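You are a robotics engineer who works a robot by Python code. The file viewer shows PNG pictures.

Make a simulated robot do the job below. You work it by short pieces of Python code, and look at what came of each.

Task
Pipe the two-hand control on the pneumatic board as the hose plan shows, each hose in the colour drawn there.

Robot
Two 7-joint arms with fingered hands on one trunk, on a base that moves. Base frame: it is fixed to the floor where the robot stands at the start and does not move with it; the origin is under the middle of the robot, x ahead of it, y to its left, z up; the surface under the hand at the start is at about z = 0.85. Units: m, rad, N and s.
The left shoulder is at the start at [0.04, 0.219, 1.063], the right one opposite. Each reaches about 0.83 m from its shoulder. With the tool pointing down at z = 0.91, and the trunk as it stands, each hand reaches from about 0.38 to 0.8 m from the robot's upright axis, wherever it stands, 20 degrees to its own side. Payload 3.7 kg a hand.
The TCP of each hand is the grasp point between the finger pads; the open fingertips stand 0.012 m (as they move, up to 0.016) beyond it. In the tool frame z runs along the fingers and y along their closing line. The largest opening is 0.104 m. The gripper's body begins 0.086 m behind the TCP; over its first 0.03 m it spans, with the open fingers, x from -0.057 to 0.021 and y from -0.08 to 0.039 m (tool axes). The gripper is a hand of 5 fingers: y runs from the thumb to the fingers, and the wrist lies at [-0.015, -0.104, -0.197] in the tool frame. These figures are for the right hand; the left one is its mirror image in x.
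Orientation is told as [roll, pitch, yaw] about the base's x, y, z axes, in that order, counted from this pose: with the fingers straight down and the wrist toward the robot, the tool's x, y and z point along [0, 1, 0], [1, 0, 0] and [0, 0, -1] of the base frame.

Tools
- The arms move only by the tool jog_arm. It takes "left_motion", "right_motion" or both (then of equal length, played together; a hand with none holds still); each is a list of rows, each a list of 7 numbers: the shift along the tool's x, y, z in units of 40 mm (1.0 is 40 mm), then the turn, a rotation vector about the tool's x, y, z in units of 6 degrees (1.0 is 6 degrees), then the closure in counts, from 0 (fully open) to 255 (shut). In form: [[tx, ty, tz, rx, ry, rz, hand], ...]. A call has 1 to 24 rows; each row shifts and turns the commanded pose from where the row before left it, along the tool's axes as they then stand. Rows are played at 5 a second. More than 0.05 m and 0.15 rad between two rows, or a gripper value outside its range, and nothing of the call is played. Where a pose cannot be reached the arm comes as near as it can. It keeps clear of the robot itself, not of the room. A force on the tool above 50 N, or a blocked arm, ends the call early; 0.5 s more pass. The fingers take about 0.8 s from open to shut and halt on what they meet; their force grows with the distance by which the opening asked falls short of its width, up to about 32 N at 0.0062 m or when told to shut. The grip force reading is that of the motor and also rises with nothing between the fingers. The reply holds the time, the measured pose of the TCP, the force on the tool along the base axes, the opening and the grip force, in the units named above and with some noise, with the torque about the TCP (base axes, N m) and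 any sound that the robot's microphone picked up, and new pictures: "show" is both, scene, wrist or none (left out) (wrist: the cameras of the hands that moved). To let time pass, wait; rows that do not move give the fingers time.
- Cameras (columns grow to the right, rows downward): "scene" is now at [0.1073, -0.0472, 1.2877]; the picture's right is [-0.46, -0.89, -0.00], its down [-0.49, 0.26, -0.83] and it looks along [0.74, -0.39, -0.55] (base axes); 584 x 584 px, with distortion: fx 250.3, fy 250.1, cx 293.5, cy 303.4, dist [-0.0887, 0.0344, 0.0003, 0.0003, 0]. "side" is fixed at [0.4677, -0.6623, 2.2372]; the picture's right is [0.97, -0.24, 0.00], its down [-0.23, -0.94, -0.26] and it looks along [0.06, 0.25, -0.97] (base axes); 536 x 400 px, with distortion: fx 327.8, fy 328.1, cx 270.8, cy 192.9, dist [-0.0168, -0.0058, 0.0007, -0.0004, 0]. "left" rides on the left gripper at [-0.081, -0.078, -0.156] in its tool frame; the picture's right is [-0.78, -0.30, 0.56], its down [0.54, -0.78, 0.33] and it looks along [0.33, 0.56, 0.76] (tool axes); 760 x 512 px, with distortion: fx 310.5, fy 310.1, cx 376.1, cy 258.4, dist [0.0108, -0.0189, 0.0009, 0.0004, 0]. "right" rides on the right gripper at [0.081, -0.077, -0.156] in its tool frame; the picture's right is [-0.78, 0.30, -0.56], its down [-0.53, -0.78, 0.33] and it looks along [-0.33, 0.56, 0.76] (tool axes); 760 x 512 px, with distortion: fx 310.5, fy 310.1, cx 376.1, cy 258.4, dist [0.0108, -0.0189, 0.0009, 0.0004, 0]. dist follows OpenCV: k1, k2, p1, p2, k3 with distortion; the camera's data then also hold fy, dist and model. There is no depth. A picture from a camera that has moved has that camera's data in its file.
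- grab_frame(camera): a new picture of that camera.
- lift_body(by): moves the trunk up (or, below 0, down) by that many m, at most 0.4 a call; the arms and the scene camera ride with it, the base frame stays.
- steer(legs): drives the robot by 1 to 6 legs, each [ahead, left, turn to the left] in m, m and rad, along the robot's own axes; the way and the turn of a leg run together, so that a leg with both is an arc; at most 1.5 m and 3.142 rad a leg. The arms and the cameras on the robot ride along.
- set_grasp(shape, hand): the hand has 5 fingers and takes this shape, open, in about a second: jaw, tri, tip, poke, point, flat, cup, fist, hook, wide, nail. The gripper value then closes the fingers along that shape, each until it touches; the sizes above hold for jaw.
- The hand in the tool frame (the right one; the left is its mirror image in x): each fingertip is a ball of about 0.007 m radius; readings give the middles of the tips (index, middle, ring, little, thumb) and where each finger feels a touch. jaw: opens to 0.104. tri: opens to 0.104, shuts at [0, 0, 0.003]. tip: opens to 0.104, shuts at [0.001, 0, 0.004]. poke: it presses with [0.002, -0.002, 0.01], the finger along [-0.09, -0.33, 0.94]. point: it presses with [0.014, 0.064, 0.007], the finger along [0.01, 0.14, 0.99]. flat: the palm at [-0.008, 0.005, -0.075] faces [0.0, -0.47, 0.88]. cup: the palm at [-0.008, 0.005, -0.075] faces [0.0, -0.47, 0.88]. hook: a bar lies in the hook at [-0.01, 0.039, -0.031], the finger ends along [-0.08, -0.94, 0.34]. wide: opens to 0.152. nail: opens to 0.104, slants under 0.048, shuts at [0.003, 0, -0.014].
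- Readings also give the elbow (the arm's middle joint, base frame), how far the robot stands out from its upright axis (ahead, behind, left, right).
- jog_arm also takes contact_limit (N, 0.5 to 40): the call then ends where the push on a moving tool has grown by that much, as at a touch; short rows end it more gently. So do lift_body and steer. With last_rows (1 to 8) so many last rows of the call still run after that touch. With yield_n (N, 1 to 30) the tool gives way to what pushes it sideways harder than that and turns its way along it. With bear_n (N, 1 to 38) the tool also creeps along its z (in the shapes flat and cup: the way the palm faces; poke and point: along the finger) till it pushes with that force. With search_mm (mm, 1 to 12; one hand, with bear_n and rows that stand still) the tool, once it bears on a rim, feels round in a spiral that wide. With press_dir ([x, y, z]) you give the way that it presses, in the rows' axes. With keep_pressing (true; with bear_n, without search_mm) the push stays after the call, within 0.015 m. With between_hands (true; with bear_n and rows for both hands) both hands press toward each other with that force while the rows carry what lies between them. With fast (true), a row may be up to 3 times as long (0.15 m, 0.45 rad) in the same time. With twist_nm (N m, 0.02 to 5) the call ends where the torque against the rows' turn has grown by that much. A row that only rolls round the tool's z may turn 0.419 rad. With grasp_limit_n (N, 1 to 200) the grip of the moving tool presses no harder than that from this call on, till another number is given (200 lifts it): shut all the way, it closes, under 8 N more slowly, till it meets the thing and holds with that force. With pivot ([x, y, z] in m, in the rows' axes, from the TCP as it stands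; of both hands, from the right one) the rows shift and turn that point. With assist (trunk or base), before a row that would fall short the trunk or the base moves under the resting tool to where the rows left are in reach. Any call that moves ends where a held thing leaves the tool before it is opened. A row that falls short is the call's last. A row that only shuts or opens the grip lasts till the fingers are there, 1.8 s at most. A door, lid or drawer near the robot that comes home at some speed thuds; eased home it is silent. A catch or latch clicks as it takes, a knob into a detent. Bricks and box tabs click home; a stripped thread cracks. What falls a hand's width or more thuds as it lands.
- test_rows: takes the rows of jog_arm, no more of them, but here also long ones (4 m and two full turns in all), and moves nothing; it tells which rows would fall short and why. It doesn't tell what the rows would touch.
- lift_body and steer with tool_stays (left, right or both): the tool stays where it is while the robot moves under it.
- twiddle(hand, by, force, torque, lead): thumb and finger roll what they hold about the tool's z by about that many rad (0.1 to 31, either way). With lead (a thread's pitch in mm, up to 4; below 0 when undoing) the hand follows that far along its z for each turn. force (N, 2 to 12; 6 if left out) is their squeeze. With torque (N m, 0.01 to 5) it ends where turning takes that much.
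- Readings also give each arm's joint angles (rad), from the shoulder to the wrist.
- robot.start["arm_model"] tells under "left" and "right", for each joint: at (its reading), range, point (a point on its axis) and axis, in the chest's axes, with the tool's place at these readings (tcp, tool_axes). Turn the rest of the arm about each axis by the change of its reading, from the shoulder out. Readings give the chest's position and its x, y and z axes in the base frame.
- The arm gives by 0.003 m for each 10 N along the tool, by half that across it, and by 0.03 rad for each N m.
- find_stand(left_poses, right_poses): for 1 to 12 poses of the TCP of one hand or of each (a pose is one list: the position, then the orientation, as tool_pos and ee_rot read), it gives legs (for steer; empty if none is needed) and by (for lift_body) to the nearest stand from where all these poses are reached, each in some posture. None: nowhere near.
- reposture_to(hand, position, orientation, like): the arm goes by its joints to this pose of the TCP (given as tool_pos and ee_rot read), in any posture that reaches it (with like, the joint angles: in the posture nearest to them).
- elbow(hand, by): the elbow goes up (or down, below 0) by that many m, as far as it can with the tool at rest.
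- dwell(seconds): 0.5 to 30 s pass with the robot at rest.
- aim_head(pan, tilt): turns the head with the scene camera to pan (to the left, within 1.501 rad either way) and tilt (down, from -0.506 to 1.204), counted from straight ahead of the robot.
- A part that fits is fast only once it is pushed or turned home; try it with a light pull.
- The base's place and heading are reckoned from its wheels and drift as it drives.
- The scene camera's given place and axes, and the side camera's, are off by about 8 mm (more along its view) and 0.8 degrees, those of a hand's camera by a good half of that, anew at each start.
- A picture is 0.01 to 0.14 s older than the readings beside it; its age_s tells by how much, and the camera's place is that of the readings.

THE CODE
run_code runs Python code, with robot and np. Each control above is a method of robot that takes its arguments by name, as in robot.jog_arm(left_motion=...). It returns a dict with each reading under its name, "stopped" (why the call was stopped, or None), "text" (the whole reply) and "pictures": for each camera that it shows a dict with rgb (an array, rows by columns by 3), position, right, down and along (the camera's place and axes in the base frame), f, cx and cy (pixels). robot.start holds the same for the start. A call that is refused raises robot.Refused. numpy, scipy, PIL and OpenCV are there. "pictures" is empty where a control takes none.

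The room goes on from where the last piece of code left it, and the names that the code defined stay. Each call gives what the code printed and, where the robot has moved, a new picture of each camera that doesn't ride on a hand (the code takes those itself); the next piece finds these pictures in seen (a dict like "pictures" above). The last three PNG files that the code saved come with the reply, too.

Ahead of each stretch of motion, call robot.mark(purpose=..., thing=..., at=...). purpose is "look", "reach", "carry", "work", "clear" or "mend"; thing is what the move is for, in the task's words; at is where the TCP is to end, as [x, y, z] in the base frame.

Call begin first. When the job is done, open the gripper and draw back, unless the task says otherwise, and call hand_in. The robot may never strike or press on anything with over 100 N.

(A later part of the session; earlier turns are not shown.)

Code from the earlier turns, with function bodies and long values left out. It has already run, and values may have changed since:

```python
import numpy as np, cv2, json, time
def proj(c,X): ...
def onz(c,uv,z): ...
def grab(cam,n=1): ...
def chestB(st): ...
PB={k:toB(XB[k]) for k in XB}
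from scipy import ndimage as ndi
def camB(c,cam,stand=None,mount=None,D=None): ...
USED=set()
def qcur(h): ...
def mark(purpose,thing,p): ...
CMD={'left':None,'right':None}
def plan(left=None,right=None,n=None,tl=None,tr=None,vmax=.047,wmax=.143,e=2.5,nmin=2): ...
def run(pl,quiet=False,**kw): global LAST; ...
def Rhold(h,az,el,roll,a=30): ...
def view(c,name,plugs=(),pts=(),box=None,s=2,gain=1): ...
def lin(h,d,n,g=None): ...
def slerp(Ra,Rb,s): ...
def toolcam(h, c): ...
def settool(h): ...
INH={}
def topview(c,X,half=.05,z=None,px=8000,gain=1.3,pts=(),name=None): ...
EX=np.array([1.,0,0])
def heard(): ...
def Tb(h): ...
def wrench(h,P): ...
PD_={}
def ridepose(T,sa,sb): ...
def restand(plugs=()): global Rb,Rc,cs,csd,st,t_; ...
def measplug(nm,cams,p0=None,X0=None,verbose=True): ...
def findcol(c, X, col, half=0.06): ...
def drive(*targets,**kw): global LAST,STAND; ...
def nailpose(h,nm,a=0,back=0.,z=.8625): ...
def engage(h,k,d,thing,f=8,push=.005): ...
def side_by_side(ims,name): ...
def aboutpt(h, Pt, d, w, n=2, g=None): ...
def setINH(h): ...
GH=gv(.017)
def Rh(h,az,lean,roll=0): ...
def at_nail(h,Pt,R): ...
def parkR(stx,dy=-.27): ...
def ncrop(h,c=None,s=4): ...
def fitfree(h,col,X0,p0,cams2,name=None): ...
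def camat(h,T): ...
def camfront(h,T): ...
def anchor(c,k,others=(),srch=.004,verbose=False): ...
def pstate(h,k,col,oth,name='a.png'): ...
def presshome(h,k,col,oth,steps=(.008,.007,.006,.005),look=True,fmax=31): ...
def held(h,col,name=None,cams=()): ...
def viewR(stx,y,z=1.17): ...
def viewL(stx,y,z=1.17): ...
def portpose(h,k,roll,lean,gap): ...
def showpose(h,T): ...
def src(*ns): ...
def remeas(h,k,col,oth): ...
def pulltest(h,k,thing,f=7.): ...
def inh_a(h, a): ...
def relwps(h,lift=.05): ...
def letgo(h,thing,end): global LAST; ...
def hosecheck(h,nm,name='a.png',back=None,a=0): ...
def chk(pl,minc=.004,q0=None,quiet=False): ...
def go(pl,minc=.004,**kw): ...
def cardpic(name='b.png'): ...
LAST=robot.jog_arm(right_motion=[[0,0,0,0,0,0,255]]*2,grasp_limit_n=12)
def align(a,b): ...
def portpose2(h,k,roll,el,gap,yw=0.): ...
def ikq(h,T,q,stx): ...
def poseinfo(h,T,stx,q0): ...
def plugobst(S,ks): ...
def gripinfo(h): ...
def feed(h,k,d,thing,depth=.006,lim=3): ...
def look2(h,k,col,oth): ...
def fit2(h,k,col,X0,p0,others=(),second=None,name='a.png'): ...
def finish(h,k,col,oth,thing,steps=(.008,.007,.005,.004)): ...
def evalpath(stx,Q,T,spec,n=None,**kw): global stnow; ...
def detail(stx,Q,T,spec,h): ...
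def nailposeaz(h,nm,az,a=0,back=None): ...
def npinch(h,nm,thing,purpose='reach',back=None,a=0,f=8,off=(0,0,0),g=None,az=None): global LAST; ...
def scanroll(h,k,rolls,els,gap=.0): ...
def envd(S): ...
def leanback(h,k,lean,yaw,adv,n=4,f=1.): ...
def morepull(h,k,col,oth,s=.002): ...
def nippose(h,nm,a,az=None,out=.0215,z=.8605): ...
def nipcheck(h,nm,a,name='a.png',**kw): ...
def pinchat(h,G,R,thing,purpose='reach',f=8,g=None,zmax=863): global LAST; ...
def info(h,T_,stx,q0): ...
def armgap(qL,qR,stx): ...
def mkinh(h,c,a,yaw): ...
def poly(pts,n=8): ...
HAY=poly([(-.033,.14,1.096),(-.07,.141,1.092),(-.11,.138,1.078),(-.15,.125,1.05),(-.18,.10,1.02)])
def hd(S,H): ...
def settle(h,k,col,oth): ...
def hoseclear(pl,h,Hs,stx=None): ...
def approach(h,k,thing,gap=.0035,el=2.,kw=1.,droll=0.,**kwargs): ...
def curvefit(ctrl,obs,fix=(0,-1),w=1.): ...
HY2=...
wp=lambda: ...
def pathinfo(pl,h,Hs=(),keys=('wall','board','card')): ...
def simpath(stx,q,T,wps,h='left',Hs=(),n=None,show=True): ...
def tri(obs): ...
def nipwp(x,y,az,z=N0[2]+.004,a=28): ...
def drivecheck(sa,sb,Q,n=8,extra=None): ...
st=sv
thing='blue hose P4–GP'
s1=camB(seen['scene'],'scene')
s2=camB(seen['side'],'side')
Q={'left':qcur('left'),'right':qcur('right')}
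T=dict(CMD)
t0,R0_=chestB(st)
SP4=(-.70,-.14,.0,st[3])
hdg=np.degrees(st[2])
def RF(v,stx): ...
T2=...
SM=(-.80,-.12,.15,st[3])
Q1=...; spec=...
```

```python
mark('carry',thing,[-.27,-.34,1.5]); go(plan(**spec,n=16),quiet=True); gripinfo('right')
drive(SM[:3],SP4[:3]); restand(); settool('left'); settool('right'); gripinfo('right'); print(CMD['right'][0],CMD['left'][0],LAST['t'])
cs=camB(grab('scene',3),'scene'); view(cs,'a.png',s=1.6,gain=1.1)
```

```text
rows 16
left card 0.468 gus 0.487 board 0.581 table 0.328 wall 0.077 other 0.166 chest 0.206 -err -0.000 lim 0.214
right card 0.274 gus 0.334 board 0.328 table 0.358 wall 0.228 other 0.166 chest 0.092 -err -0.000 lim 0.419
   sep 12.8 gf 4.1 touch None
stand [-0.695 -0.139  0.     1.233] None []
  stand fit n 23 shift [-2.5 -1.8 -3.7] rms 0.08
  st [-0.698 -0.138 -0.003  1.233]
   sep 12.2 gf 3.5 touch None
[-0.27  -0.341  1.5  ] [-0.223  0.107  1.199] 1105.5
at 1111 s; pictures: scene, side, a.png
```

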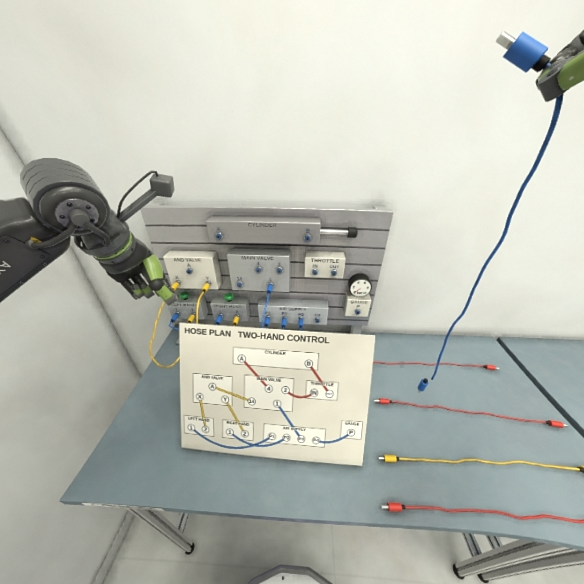

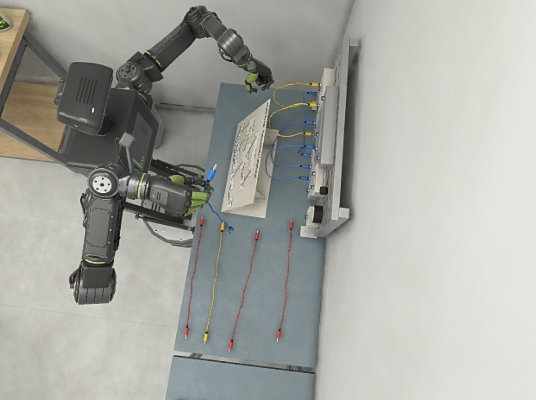

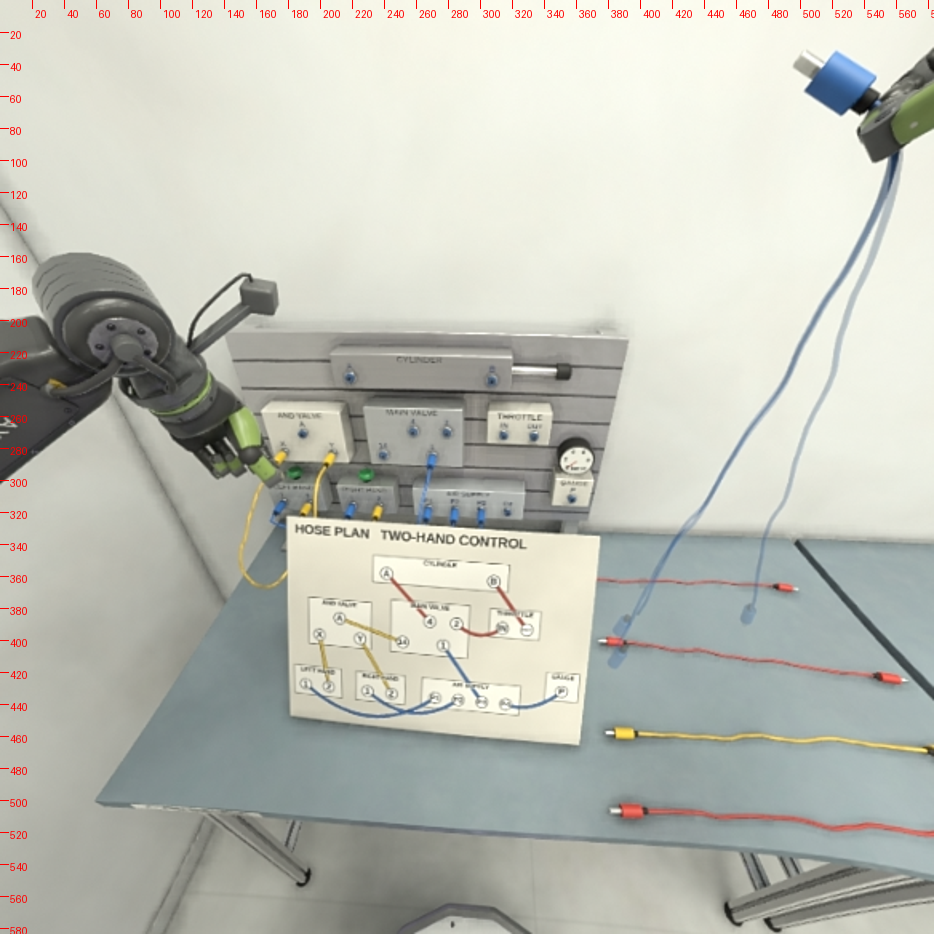

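```python
VL=viewL(st,.04,1.16); c=camat('left',VL); print(c['position'],proj(c,np.array([PB['P4'],PB['P3'],PB['GP']])))
RO=Rhold('right',70,35,-30,8); WO=np.array([-.122,-.60,1.385])
pl=plan(right=[(np.array([-.22,-.46,1.46]),slerp(CMD['right'][1],RO,.5),255),(WO,RO,255)],left=[VL+(GH,)],n=20); print(hoseclear(pl,'left',[HY2,HAY]).min(0))
mark('carry',thing,WO); go(pl,quiet=True); gripinfo('right')
def tailpos(n=10):
    out=[]
    for i in range(n):
        r=robot.grab_frame(camera='scene'); c=camB(r['pictures']['scene']|{'raw':r},'scene'); rgb=r['pictures']['scene']['rgb'].astype(float); u0=proj(c,np.array([WO[0],WO[1],.91]))[0].astype(int)
        sub=rgb[u0[1]-35:u0[1]+30,u0[0]-60:u0[0]+60]; m=((sub[...,2]-sub[...,0])>55)&((sub[...,2]-sub[...,1])>28); m=ndi.binary_opening(m,np.ones((3,3))); 
        if m.sum()<8: continue
        v,u=np.argwhere(m).mean(0); out.append(np.r_[r.get('t',0),onz(c,(u+u0[0]-60,v+u0[1]-35),.915)[:2]])
    return np.array(out)
print(tailpos().round(3))
```

```text
[-0.102  0.035  1.348] [[613.143 342.155]
 [573.374 313.39 ]
 [737.475 421.891]]
[0.17  0.088]
rows 20
left card 0.055 gus 0.183 board 0.099 table 0.293 wall 0.197 other 0.318 chest 0.173 -err -0.000 lim 0.207
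right card 0.372 gus 0.403 board 0.301 table 0.378 wall 0.216 other 0.318 chest 0.137 -err -0.000 lim 0.445
   sep 12.2 gf 3.5 touch None
[[ 0.    -0.107 -0.707]
 [ 0.    -0.137 -0.598]
 [ 0.    -0.152 -0.634]
 [ 0.    -0.107 -0.685]
 [ 0.    -0.154 -0.585]
 [ 0.    -0.127 -0.682]
 [ 0.    -0.117 -0.637]
 [ 0.    -0.16  -0.604]
 [ 0.    -0.114 -0.688]
 [ 0.    -0.142 -0.598]]
at 1125 s; pictures: scene, side
```

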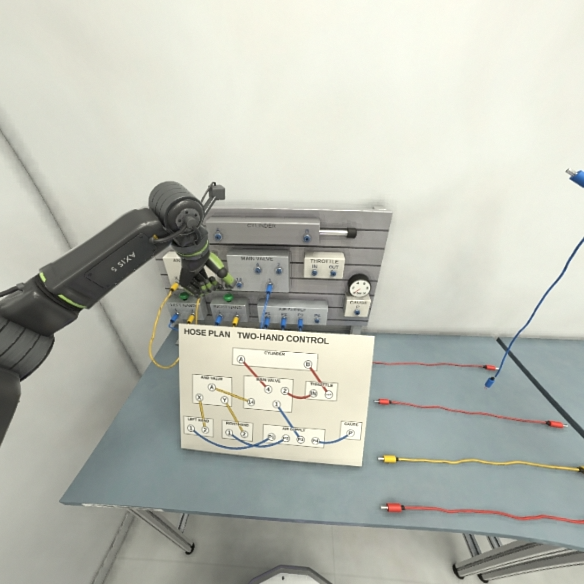

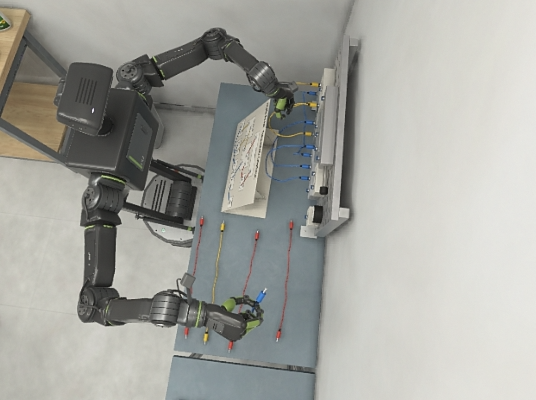

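```python
h='right'; k='P4'; held(h,'b'); Tp=portpose2(h,k,27,4,.02); print(Tp[0]); showpose(h,Tp)
HM1=poly([[-.033,-.038,1.098],[-.09,-.04,1.085],[-.15,-.05,1.05],[-.19,-.08,.99],[-.16,-.125,.95],[-.10,-.13,.96],[-.033,-.124,.981]])
wps=[(np.array([-.12,-.59,1.335]),RO,255),(np.array([-.115,-.50,1.25]),Rhold(h,62,28,-12,8),255),(np.array([-.11,-.37,1.17]),Rhold(h,42,16,10,8),255),(np.array([-.10,-.255,1.085]),Rhold(h,15,6,26,8),255),(Tp[0],Tp[1],255)]
pl=plan(right=wps,n=24,tr=[.25,.42,.6,.78,1]); print(chk(pl),hoseclear(pl,h,[HM1]).min(0)); pathinfo(pl,h,keys=('board','card'))
```

```text
plug in tool [31.3 -1.2 -2.2] a 13.6 yaw -0.4 boot end - pads [9.1 1.  3.7] [102]
[-0.073 -0.171  0.968]
   camera [-0.043 -0.18   1.158] at engagement x -0.018 plug dir [ 0.998 -0.     0.07 ]
rows 25
right card 0.015 gus 0.034 board 0.032 table 0.101 wall 0.138 other 0.129 chest 0.113 -err -0.000 lim 0.468
True [0.018]
[-0.122 -0.6    1.385] [ 2.05  1.3  -1.43  1.46 -1.76  0.89 -2.16] board 0.302 card 0.402 [] leftmost 0 -0.296
[-0.122 -0.6    1.385] [ 2.05  1.3  -1.43  1.47 -1.76  0.89 -2.16] board 0.302 card 0.402 [] leftmost 0 -0.296
[-0.122 -0.6    1.382] [ 2.05  1.31 -1.43  1.48 -1.77  0.88 -2.15] board 0.301 card 0.400 [] leftmost 0 -0.296
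[-0.122 -0.599  1.376] [ 2.03  1.33 -1.44  1.5  -1.79  0.85 -2.12] board 0.299 card 0.395 [] leftmost 0 -0.296
[-0.121 -0.597  1.368] [ 2.01  1.35 -1.45  1.53 -1.81  0.82 -2.09] board 0.296 card 0.389 [] leftmost 0 -0.296
[-0.121 -0.595  1.357] [ 1.99  1.36 -1.46  1.57 -1.83  0.79 -2.06] board 0.292 card 0.380 [] leftmost 0 -0.296
[-0.12  -0.593  1.345] [ 1.98  1.37 -1.47  1.59 -1.85  0.77 -2.04] board 0.288 card 0.371 [] leftmost 0 -0.296
[-0.12  -0.589  1.332] [ 1.97  1.38 -1.48  1.59 -1.84  0.78 -2.05] board 0.284 card 0.361 [] leftmost 0 -0.296
[-0.119 -0.574  1.313] [ 1.96  1.36 -1.49  1.62 -1.84  0.82 -2.02] board 0.271 card 0.339 [] leftmost 0 -0.296
[-0.117 -0.549  1.289] [ 1.94  1.33 -1.51  1.66 -1.87  0.87 -1.96] board 0.250 card 0.306 [] leftmost 0 -0.296
[-0.116 -0.519  1.265] [ 1.93  1.28 -1.53  1.7  -1.89  0.95 -1.88] board 0.225 card 0.269 [] leftmost 0 -0.296
[-0.115 -0.491  1.243] [ 1.93  1.22 -1.55  1.71 -1.9   1.04 -1.8 ] board 0.203 card 0.236 [] leftmost 0 -0.296
[-0.113 -0.46   1.224] [ 1.92  1.13 -1.57  1.72 -1.91  1.14 -1.7 ] board 0.182 card 0.202 [] leftmost 0 -0.296
[-0.112 -0.427  1.205] [ 1.92  1.03 -1.6   1.7  -1.9   1.24 -1.59] board 0.163 card 0.167 [] leftmost 0 -0.296
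[-0.111 -0.394  1.185] [ 1.91  0.92 -1.61  1.67 -1.88  1.33 -1.47] board 0.137 card 0.133 [] leftmost 0 -0.296
[-0.11  -0.364  1.166] [ 1.89  0.81 -1.63  1.61 -1.84  1.41 -1.35] board 0.116 card 0.104 [] leftmost 0 -0.296
[-0.108 -0.333  1.146] [ 1.86  0.7  -1.64  1.54 -1.8   1.47 -1.22] board 0.103 card 0.082 [] leftmost 75 -0.277
[-0.105 -0.304  1.125] [ 1.82  0.6  -1.64  1.46 -1.75  1.52 -1.09] board 0.090 card 0.071 [] leftmost 17 -0.253
[-0.103 -0.276  1.104] [ 1.78  0.51 -1.64  1.38 -1.71  1.54 -0.98] board 0.070 card 0.045 [] leftmost 17 -0.226
[-0.1   -0.253  1.083] [ 1.74  0.43 -1.65  1.31 -1.7   1.54 -0.87] board 0.051 card 0.038 [] leftmost 17 -0.202
[-0.096 -0.233  1.061] [ 1.7   0.37 -1.66  1.27 -1.71  1.53 -0.77] board 0.043 card 0.029 [] leftmost 17 -0.181
[-0.091 -0.214  1.038] [ 1.67  0.31 -1.68  1.22 -1.73  1.5  -0.68] board 0.040 card 0.026 [] leftmost 17 -0.16
[-0.086 -0.197  1.015] [ 1.63  0.25 -1.7   1.18 -1.77  1.47 -0.6 ] board 0.039 card 0.025 [] leftmost 17 -0.139
[-0.08  -0.182  0.991] [ 1.59  0.19 -1.72  1.12 -1.8   1.44 -0.53] board 0.036 card 0.023 [] leftmost 17 -0.121
[-0.075 -0.174  0.974] [ 1.56  0.15 -1.73  1.07 -1.82  1.42 -0.49] board 0.034 card 0.016 [] leftmost 17 -0.109
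[-0.073 -0.171  0.968] [ 1.55  0.13 -1.73  1.05 -1.83  1.41 -0.47] board 0.032 card 0.015 [] leftmost 17 -0.106
at 1129 s; pictures: none, as the robot has not moved
```

```python
Tp=portpose2(h,k,27,2,.022); wps[-1]=(Tp[0],Tp[1],255); pl=plan(right=wps,n=23,tr=[.25,.42,.6,.78,1]); mark('carry',thing,Tp[0]); go(pl,quiet=True); gripinfo(h)
oth=('TI','TO'); d=settle(h,k,'b',('GP',)); cs=camB(grab('scene',3),'scene'); view(cs,'b.png',box=(300,260,584,460),s=4,gain=1.2)
```

```text
rows 25
right card 0.019 gus 0.035 board 0.029 table 0.103 wall 0.134 other 0.127 chest 0.112 -err -0.000 lim 0.468
   sep 13.5 gf 3.7 touch None
   2-view: tip->port [17.8  1.8 -2.8] dir [ 0.997 -0.061  0.047] edges [100, 48] tips-plug [-32.5   1.8  -0. ]
at 1138 s; pictures: scene, side, a.png, b.png
```

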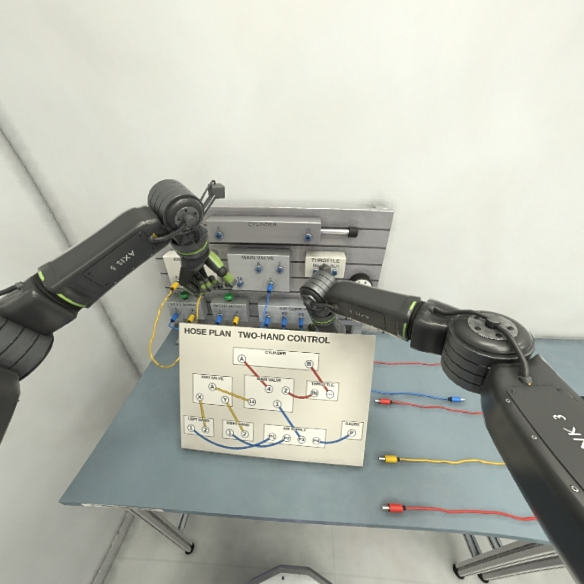

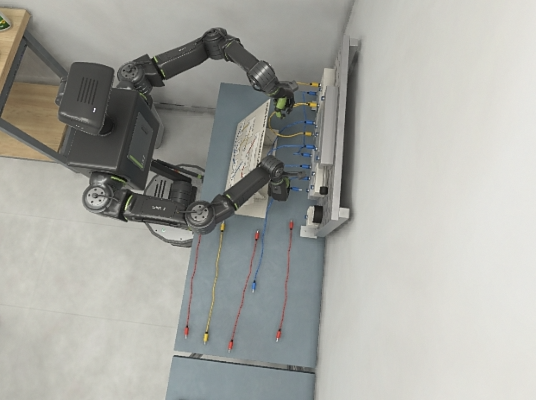

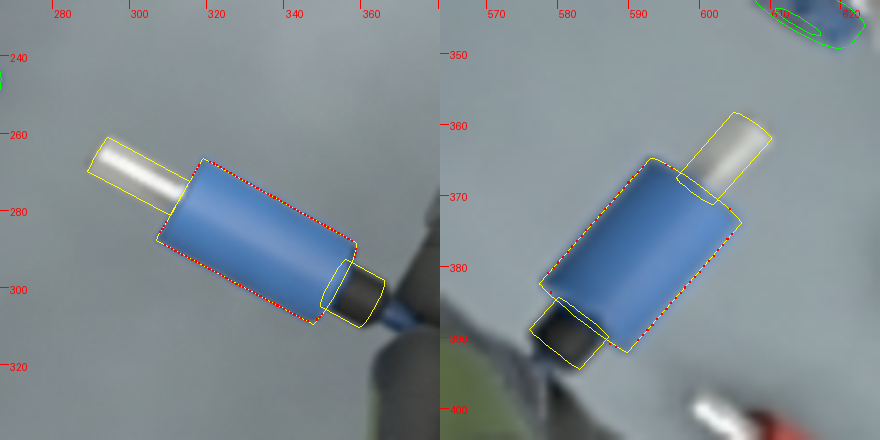

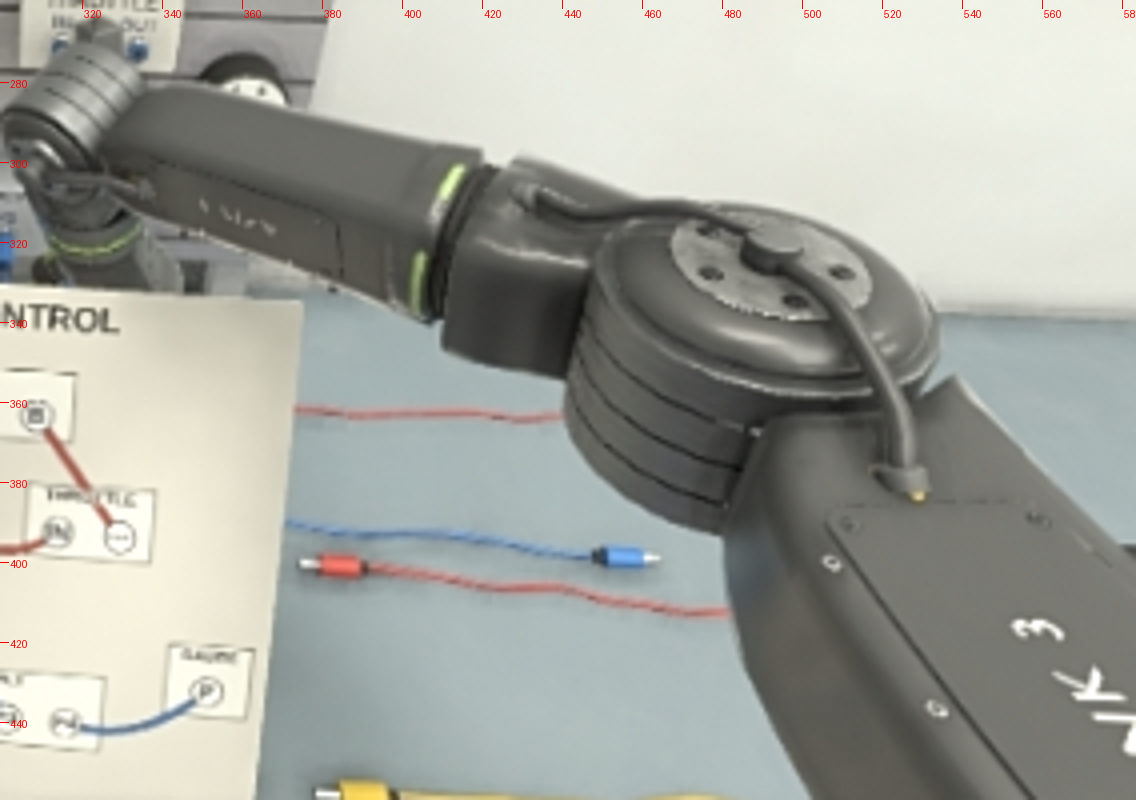

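```python
oth=('GP',); approach(h,k,thing,el=2,gap=.0045); d=settle(h,k,'b',oth); print(wrench(h,PB[k])); gripinfo(h)
```

```text
camera [-0.021 -0.177  1.158] at engagement x -0.011 plug dir [ 0.999 -0.     0.035]
rows 3
right card 0.027 gus 0.043 board 0.010 table 0.102 wall 0.115 other 0.130 chest 0.109 -err -0.000 lim 0.490
   2-view: tip->port [4.8 0.7 1.1] dir [ 0.999 -0.008  0.038] edges [101, 46] tips-plug [-33.   -0.2   0.7]
(array([-0.1,  0.6,  0. ]), array([ 0.047, -0.015, -0.006]))
   sep 13.5 gf 3.4 touch None
at 1139 s; pictures: scene, side, a.png
```

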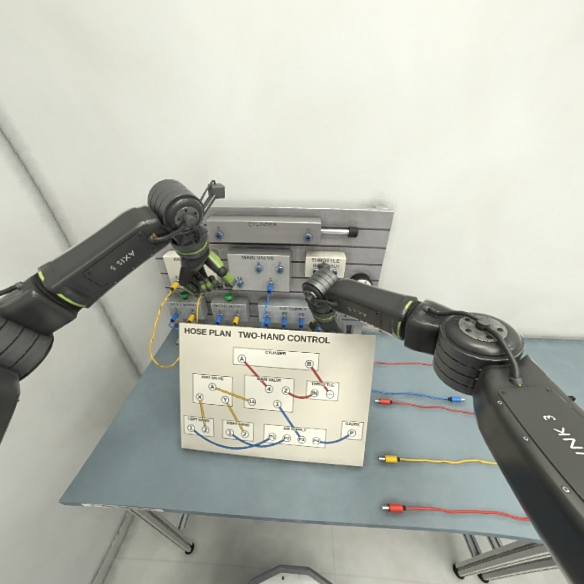

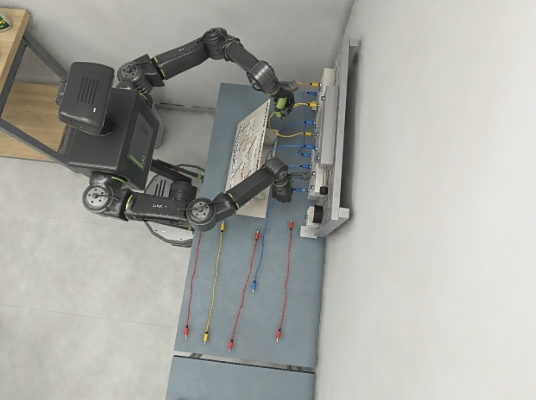

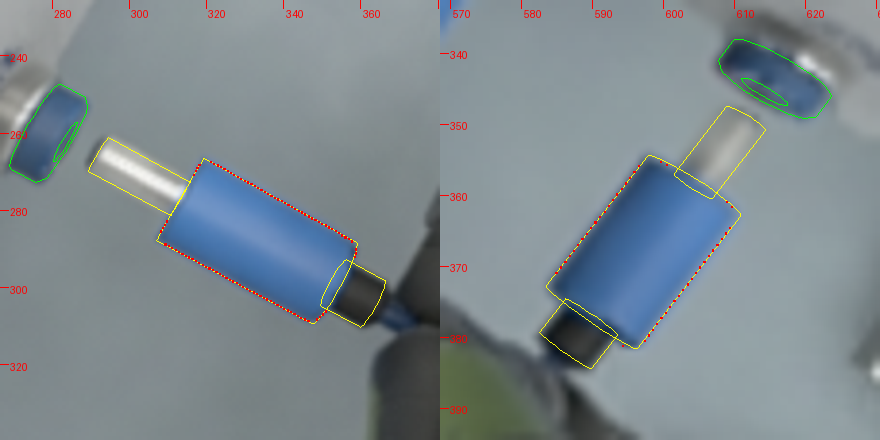

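```python
feed(h,k,d,thing,depth=.0045); print(LAST['stopped'])
if CMD[h] is None: settool(h)
d=look2(h,k,'b',oth); print(camfront(h,CMD[h]))
```

```text
None
   2-view: tip->port [-1.7 -0.1  0. ] dir [ 0.998 -0.005  0.062] edges [103, 46] tips-plug [-32.3  -0.1  -0.4]
   (array([-1.3,  0.1,  0. ]), array([-0.011, -0.029, -0.001]))
   sep 13.5 gf 3.7 touch None
[-0.012 -0.177  1.158]
at 1141 s; pictures: scene, side, a.png
```

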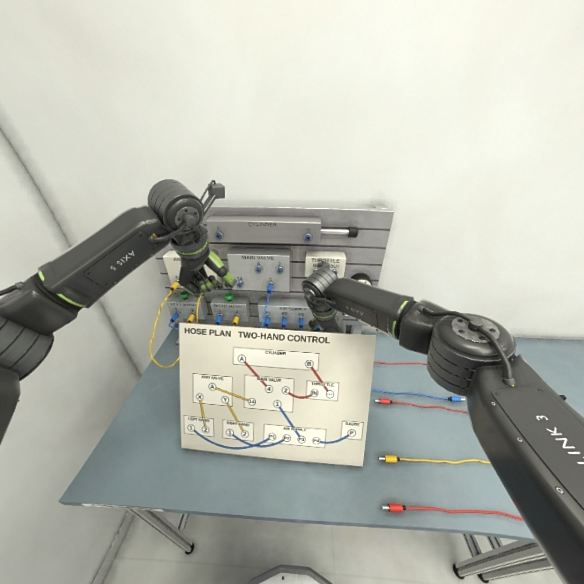

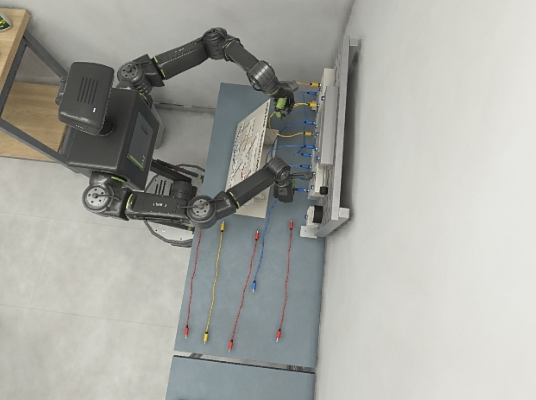

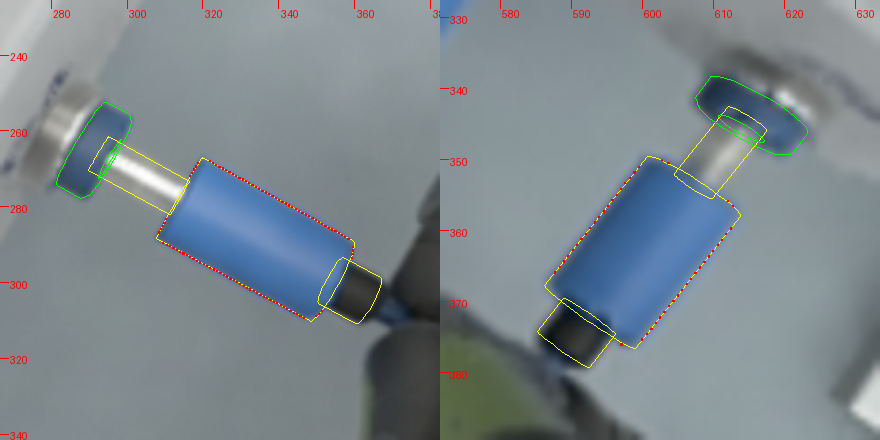

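```python
mark('work',thing+' into P4',CMD[h][0]+EX*.006); go(leanback(h,k,5.5,0,.0065,f=.85),grasp_limit_n=24,quiet=True); print(LAST['stopped'],heard()); d=look2(h,k,'b',oth); print(camfront(h,CMD[h]))
```

```text
rows 4
right card 0.032 gus 0.059 board 0.003 table 0.103 wall 0.108 other 0.127 chest 0.106 -err -0.000 lim 0.461
None []
   2-view: tip->port [-6.1 -0.2  0.2] dir [0.999 0.042 0.001] edges [99, 48] tips-plug [-29.4  -2.1   1.2]
   (array([-3.1, -0.3, -0.3]), array([ 0.012, -0.02 , -0.021]))
   sep 8.8 gf 24.0 touch None
[-0.021 -0.178  1.163]
at 1142 s; pictures: scene, side, a.png
```

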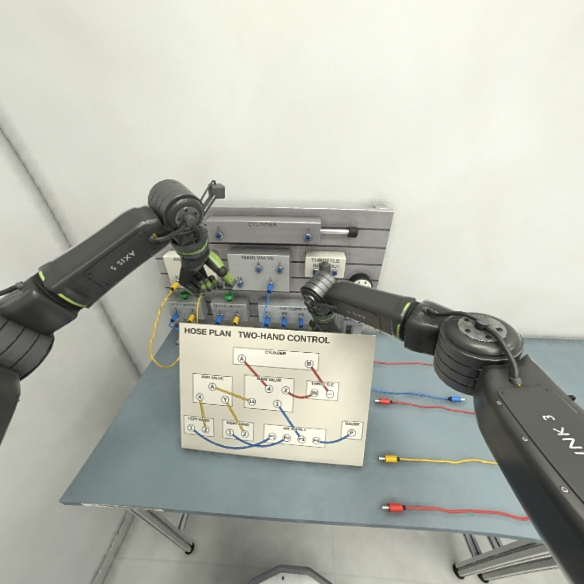

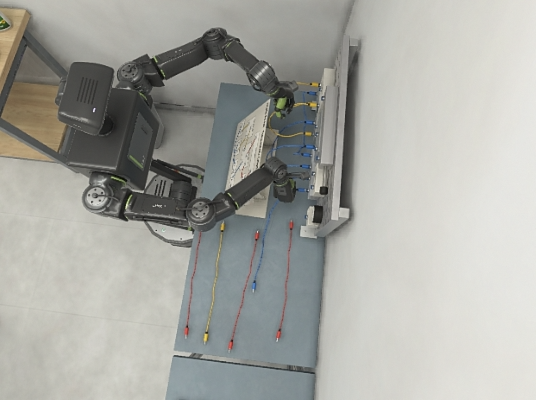

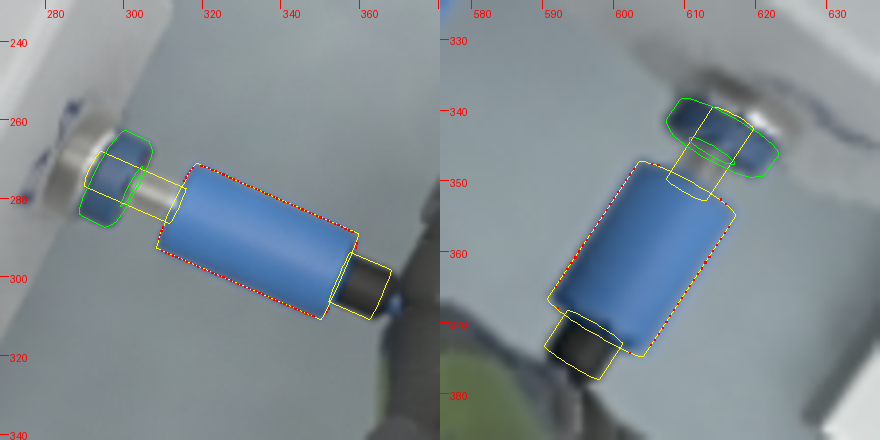

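```python
run(lin(h,[.002,.002,-.0005],1),quiet=True); ok=finish(h,k,'b',oth,thing,steps=(.006,.005,.004)); print(ok,USED,camfront(h,toolcam(h,grab(h))))
```

```text
step 0 [-0.1 -0.9] [-9.1 -0.8 -0.6] [-0.    -0.046  0.023] NO TOUCH ['heard: snap']
   2-view: tip->port [-11.5   0.2   0.8] dir [1.    0.001 0.031] edges [92, 44] tips-plug [-28.1  -2.1   1.4]
   (array([-9.1, -0.8, -0.6]), array([-0.   , -0.046,  0.023]))
   sep 7.1 gf 23.1 touch [[0.0087, -0.002, -0.0116], None, None, None, None]
True {'R1', 'M1', 'AY', 'P2', 'L1', 'L2', 'P3', 'AX', 'P1', 'R2'} [-0.017 -0.179  1.16 ]
at 1144 s; pictures: scene, side, a.png
```

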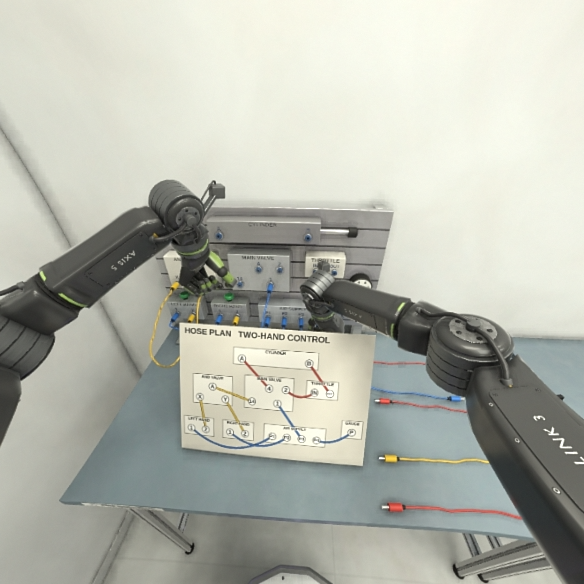

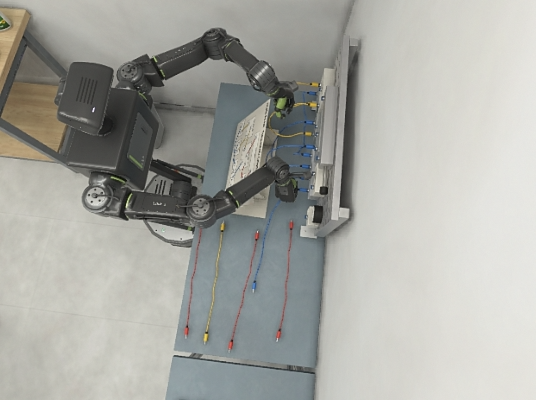

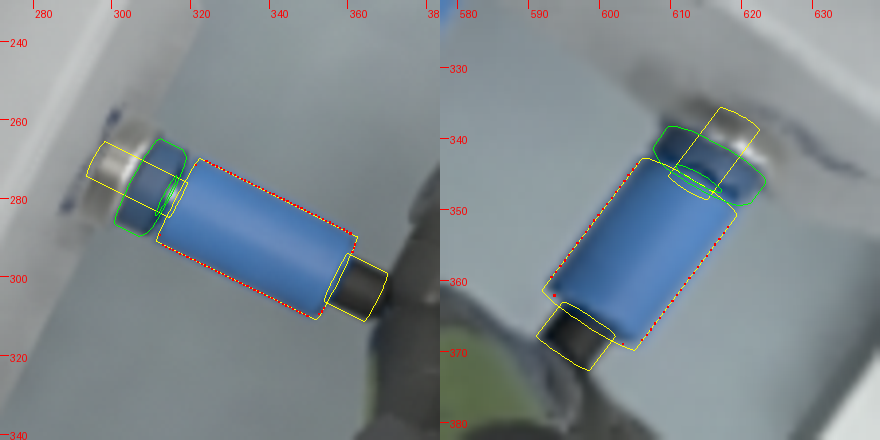

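```python
run(lin(h,[.003,.0005,-.0003],2),quiet=True); print(heard()); d=look2(h,k,'b',oth)
pulltest(h,k,thing+' in '+k,f=7); d=look2(h,k,'b',oth); F_,_=wrench(h,PB[k])
if d[0]<-.0113 and F_[0]>4: USED.add(k); print(k,'HOLDS')
```

```text
[]
   2-view: tip->port [-12.1  -0.4  -0.9] dir [0.999 0.006 0.052] edges [91, 44] tips-plug [-29.   -0.5  -0.4]
   (array([-11.1,  -1.6,   0.6]), array([-0.001, -0.008,  0.034]))
   sep 7.1 gf 23.8 touch [[0.0077, -0.0021, -0.0121], None, None, None, None]
   pull [ 6.8 -0.1  0.2] []
   2-view: tip->port [-12.2  -0.5  -1.1] dir [0.999 0.01  0.045] edges [91, 45] tips-plug [-33.9  -1.    0.2]
   (array([ 6.8, -0.1,  0.2]), array([ 0.052,  0.033, -0.04 ]))
   sep 8.5 gf 24.2 touch None
P4 HOLDS
at 1146 s; pictures: scene, side, a.png
```

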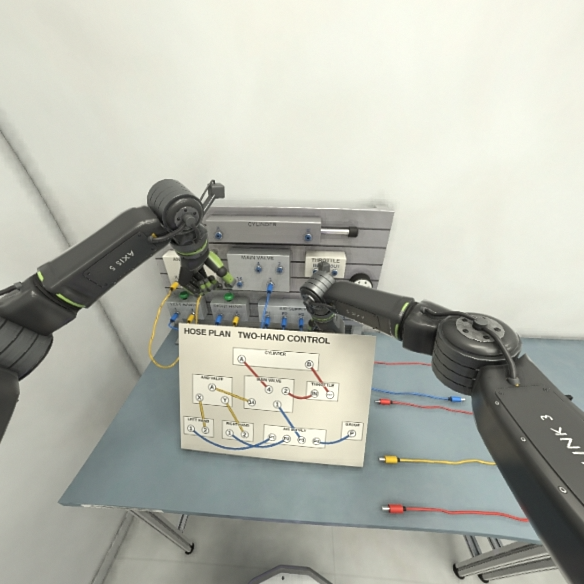

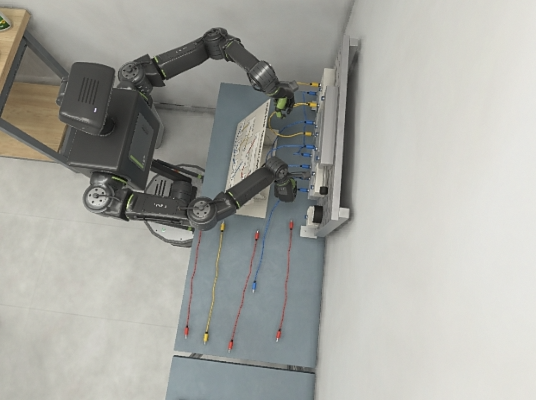

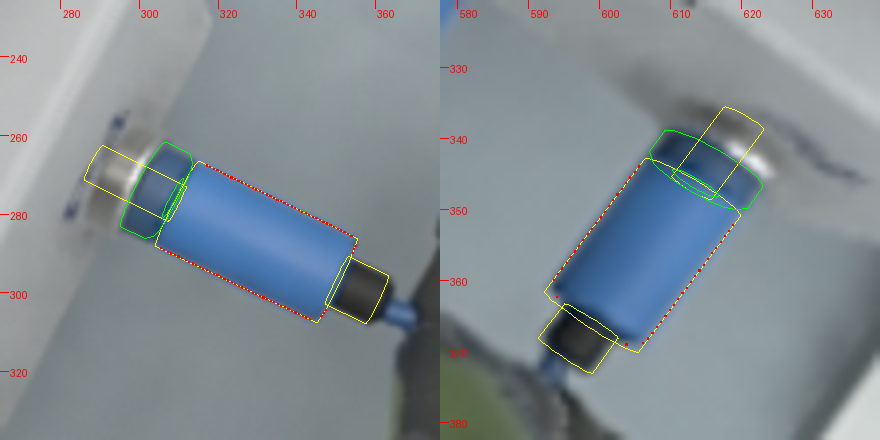

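```python
PR=parkR(st,-.33); WL=(np.array([-.13,.04,1.20]),Rhold('left',-50,0,15,15))
letgo(h,thing,PR[0]); pl=plan(right=relwps('right',.05)+[(np.array([-.085,-.27,1.13]),slerp(CMD['right'][1],PR[1],.3),GH),PR+(GH,)],left=[WL+(GH,)],n=16); go(pl,quiet=True)
cr=camB(grab('right',4),'right'); cs=camB(grab('scene',4),'scene'); csd=camB(grab('side',3),'side')
r_=findcol(cs,np.array([-.16,-.57,.857]),'b'); print(r_); PB['b2b']=r_[0]; PD_['b2b']=r_[1]*np.sign(-r_[1][1]); measplug('b2b',[cs,csd])
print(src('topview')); im=topview(cs,np.array([-.15,-.5,.853]),.2,z=.853,px=2000,gain=1.2); im.save('a.png'); view(cr,'b.png',s=1.4,gain=1.2)
```

```text
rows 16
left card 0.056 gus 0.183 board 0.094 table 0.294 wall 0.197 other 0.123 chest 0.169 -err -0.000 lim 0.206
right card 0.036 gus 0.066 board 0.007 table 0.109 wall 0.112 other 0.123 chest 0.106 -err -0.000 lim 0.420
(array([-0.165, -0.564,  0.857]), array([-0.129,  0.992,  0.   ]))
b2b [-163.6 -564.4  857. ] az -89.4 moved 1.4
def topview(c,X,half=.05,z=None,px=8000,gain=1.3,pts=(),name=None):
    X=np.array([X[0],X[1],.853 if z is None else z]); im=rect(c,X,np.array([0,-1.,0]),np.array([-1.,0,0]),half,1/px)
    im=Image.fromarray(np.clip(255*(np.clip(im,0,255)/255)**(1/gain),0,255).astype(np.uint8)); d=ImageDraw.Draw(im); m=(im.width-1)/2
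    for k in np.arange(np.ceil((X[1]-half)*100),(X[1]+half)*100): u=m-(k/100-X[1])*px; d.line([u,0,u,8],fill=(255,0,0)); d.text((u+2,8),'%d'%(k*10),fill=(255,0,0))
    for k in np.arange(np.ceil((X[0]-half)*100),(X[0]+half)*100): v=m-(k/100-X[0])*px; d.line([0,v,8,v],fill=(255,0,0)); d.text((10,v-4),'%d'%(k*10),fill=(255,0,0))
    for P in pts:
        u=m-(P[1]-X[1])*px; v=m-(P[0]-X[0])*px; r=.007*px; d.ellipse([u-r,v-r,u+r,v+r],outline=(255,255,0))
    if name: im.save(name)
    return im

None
at 1151 s; pictures: scene, side, a.png, b.png
```

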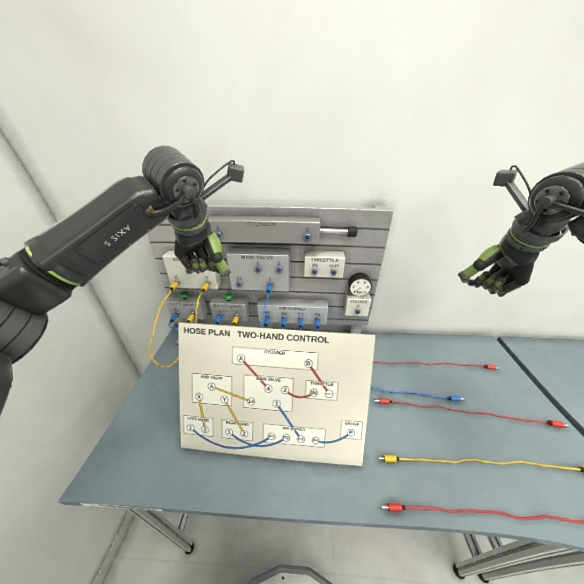

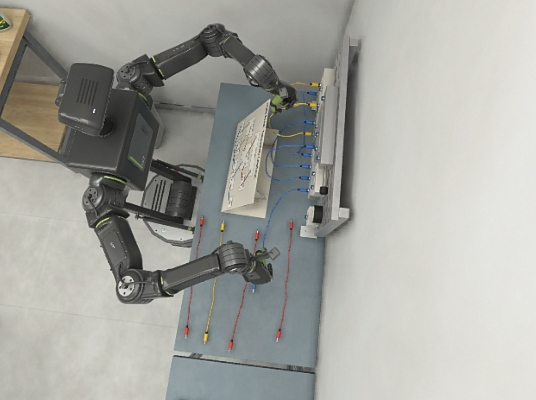

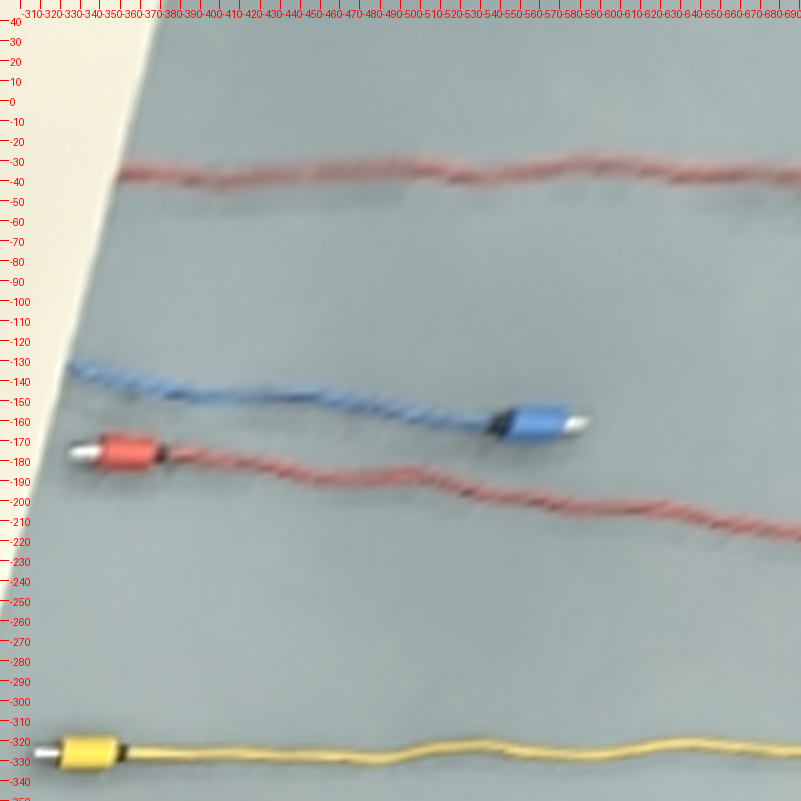

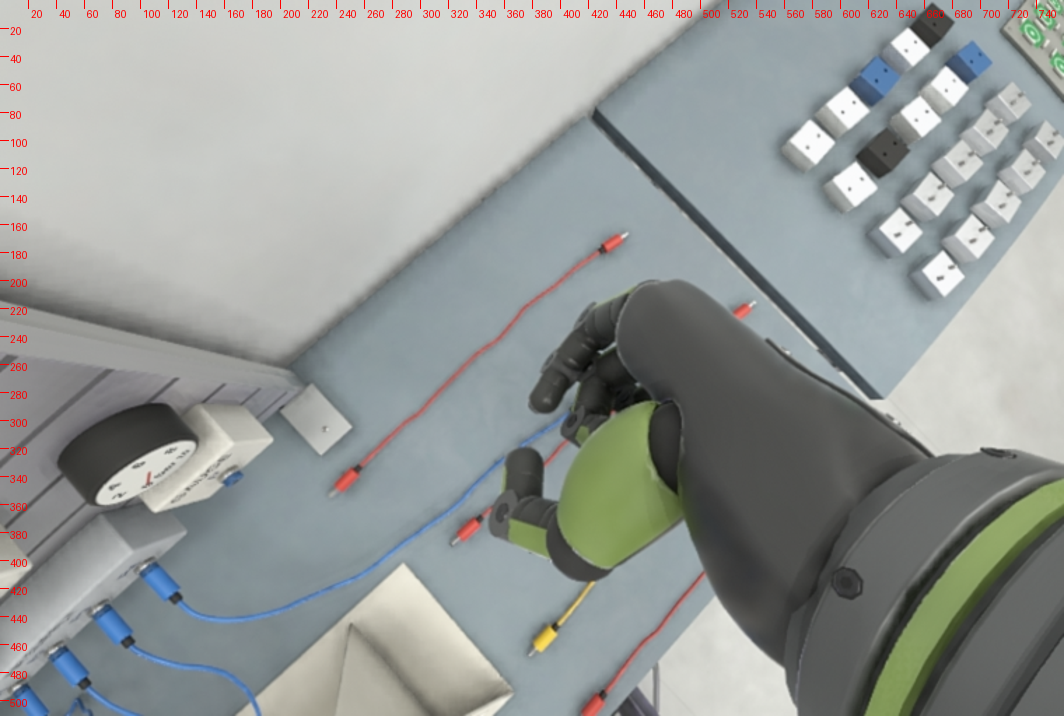

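```python
cs=camB(grab('scene',10),'scene'); cl=camB(grab('left',4),'left'); cr=camB(grab('right',4),'right'); settool('right'); settool('left'); P_,R_=CMD['right']
grid=[P_+R_@np.array([0,y,z]) for y in (-.05,-.04,-.03,-.02,-.01) for z in (-.03,-.02,-.01,0)]
print(proj(cl,P_),proj(cs,P_))
u=proj(cs,P_+R_@[0,-.025,-.015])[0].round(); a=view(cs,None,box=(u[0]-25,u[1]-25,u[0]+25,u[1]+25),s=14,gain=1.5,pts=grid)
b=view(cr,None,box=(330,300,430,400),s=7,gain=1.5,pts=grid); side_by_side([a,b],'a.png'); print(proj(cr,np.array(grid)).round(0).tolist()); print(proj(cs,np.array(grid)).round(1).tolist())
```

```text
[[-3417427.996 -1008968.972]] [[464.722 284.045]]
[[377.0, 402.0], [365.0, 402.0], [354.0, 401.0], [344.0, 401.0], [383.0, 380.0], [371.0, 380.0], [361.0, 381.0], [351.0, 382.0], [389.0, 359.0], [377.0, 361.0], [367.0, 362.0], [357.0, 363.0], [395.0, 340.0], [383.0, 342.0], [372.0, 345.0], [363.0, 347.0], [400.0, 322.0], [388.0, 325.0], [378.0, 328.0], [368.0, 331.0]]
[[467.6, 269.6], [462.9, 272.9], [458.2, 276.0], [453.8, 279.1], [469.8, 270.8], [465.1, 274.0], [460.5, 277.1], [456.0, 280.2], [472.0, 271.9], [467.3, 275.1], [462.7, 278.2], [458.3, 281.2], [474.1, 273.1], [469.4, 276.2], [464.9, 279.2], [460.5, 282.1], [476.2, 274.2], [471.5, 277.2], [467.0, 280.2], [462.6, 283.1]]
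at 1151 s; pictures: a.png
```

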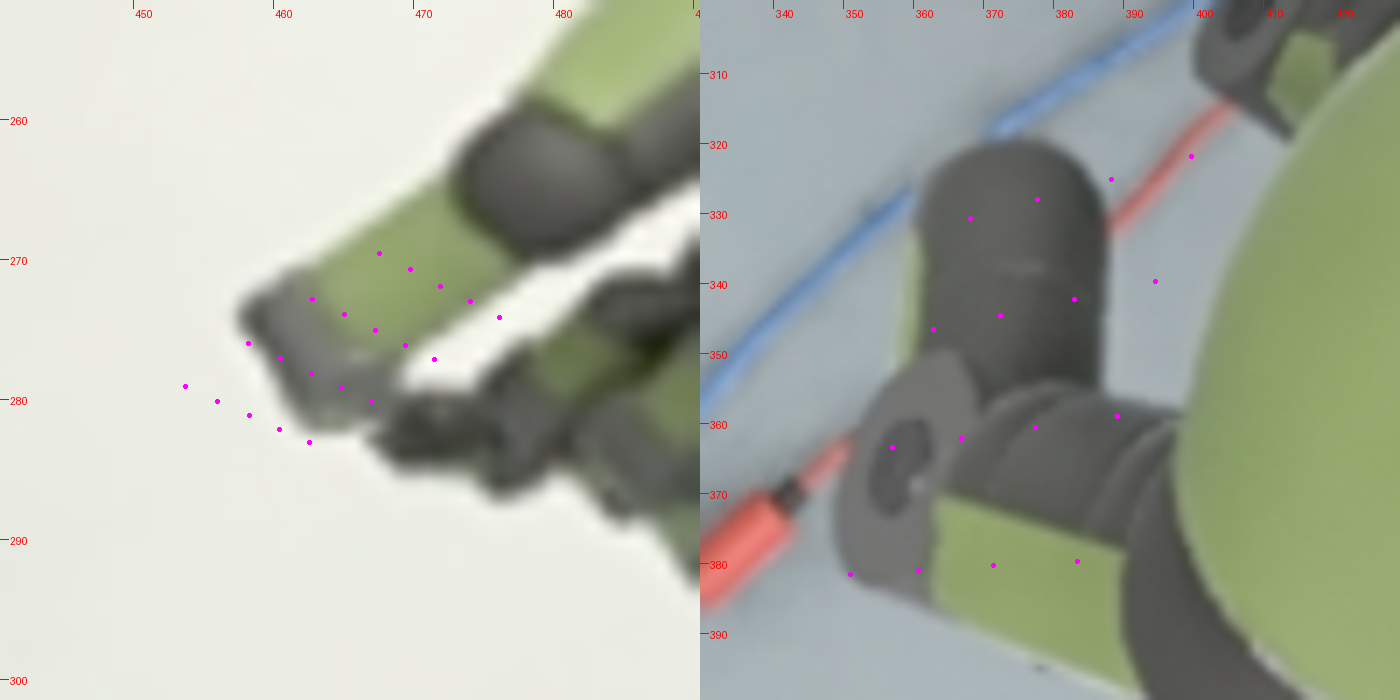

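```python
SG_=(-.70,-.46,0,st[3]); Q={'left':qcur('left'),'right':qcur('right')}; T=dict(CMD); print(drivecheck(st,SG_,Q)); T2={h_:ridepose(T[h_],st,SG_) for h_ in T}; print(T2['left'][0],T2['right'][0])
h='left'; k='GP'; Gb,Rb2=nailpose(h,'b2b',a=8,back=0.); print(Gb)
spec={'left':[(np.array([-.14,-.42,1.12]),slerp(T2['left'][1],Rb2,.5),GH),(Gb+[0,.01,.10],Rb2,GH),(Gb+[0,0,.026],Rb2,GH)]}
M,pl,Q3,T3=evalpath(SG_,Q,T2,spec); print(M,Q3['left'].round(2))
M,pl,Q4,T4=evalpath(SG_,Q3,T3,{'left':[(Gb,Rb2,GH),(Gb+[.04,0,0],Rb2,GH),(Gb+[.04,.03,0],Rb2,GH)]}); print(M,Q4['left'].round(2))
INH['left']=inh_a('left',8)
for ro in (10,20,30):
    Tp=portpose2(h,k,ro,3,.02); M,pl,Q5,T5=evalpath(SG_,Q4,T4,{'left':[(Gb+[.04,.04,.06],Rb2,255),(np.array([-.10,-.40,1.02]),slerp(Rb2,Tp[1],.6),255),Tp+(255,),(Tp[0]+EX*.04,Tp[1],255)]}); print(ro,M,Q5['left'].round(2),camfront(h,T5['left']))
```

```text
{'l.card': 0.096, 'l.gus': 0.225, 'l.board': 0.093, 'l.table': 0.34, 'l.wall': 0.206, 'r.card': 0.199, 'r.gus': 0.32, 'r.board': 0.193, 'r.table': 0.334, 'r.wall': 0.197}
[-0.131 -0.281  1.201] [-0.119 -0.793  1.195]
[-0.164 -0.564  0.848]
{'left': {'card': 0.078, 'gus': 0.109, 'board': 0.102, 'table': 0.012, 'wall': 0.207, 'other': 0.184, 'chest': 0.093, '-err': -0.0, 'lim': 0.215}} [ 1.23  0.03 -1.66  1.29 -2.53  1.16 -1.58]
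{'left': {'card': 0.056, 'gus': 0.1, 'board': 0.184, 'table': -0.014, 'wall': 0.197, 'other': 0.226, 'chest': 0.085, '-err': -0.0, 'lim': 0.339}} [ 1.21  0.05 -1.67  1.13 -2.5   1.01 -1.68]
10 {'left': {'card': 0.024, 'gus': 0.06, 'board': 0.028, 'table': -0.006, 'wall': 0.102, 'other': 0.204, 'chest': 0.096, '-err': -0.0, 'lim': 0.167}} [ 1.41  0.22 -1.34  0.94 -2.37  1.71 -0.81] [-0.008 -0.336  1.185]
20 {'left': {'card': 0.021, 'gus': 0.055, 'board': 0.015, 'table': -0.006, 'wall': 0.102, 'other': 0.205, 'chest': 0.096, '-err': -0.0, 'lim': 0.259}} [ 1.39  0.3  -1.27  1.   -2.27  1.64 -0.81] [-0.009 -0.306  1.191]
30 {'left': {'card': 0.017, 'gus': 0.052, 'board': 0.01, 'table': -0.006, 'wall': 0.103, 'other': 0.205, 'chest': 0.096, '-err': -0.0, 'lim': 0.359}} [ 1.36  0.37 -1.21  1.03 -2.16  1.56 -0.83] [-0.009 -0.276  1.191]
at 1151 s; pictures: none, as the robot has not moved
```

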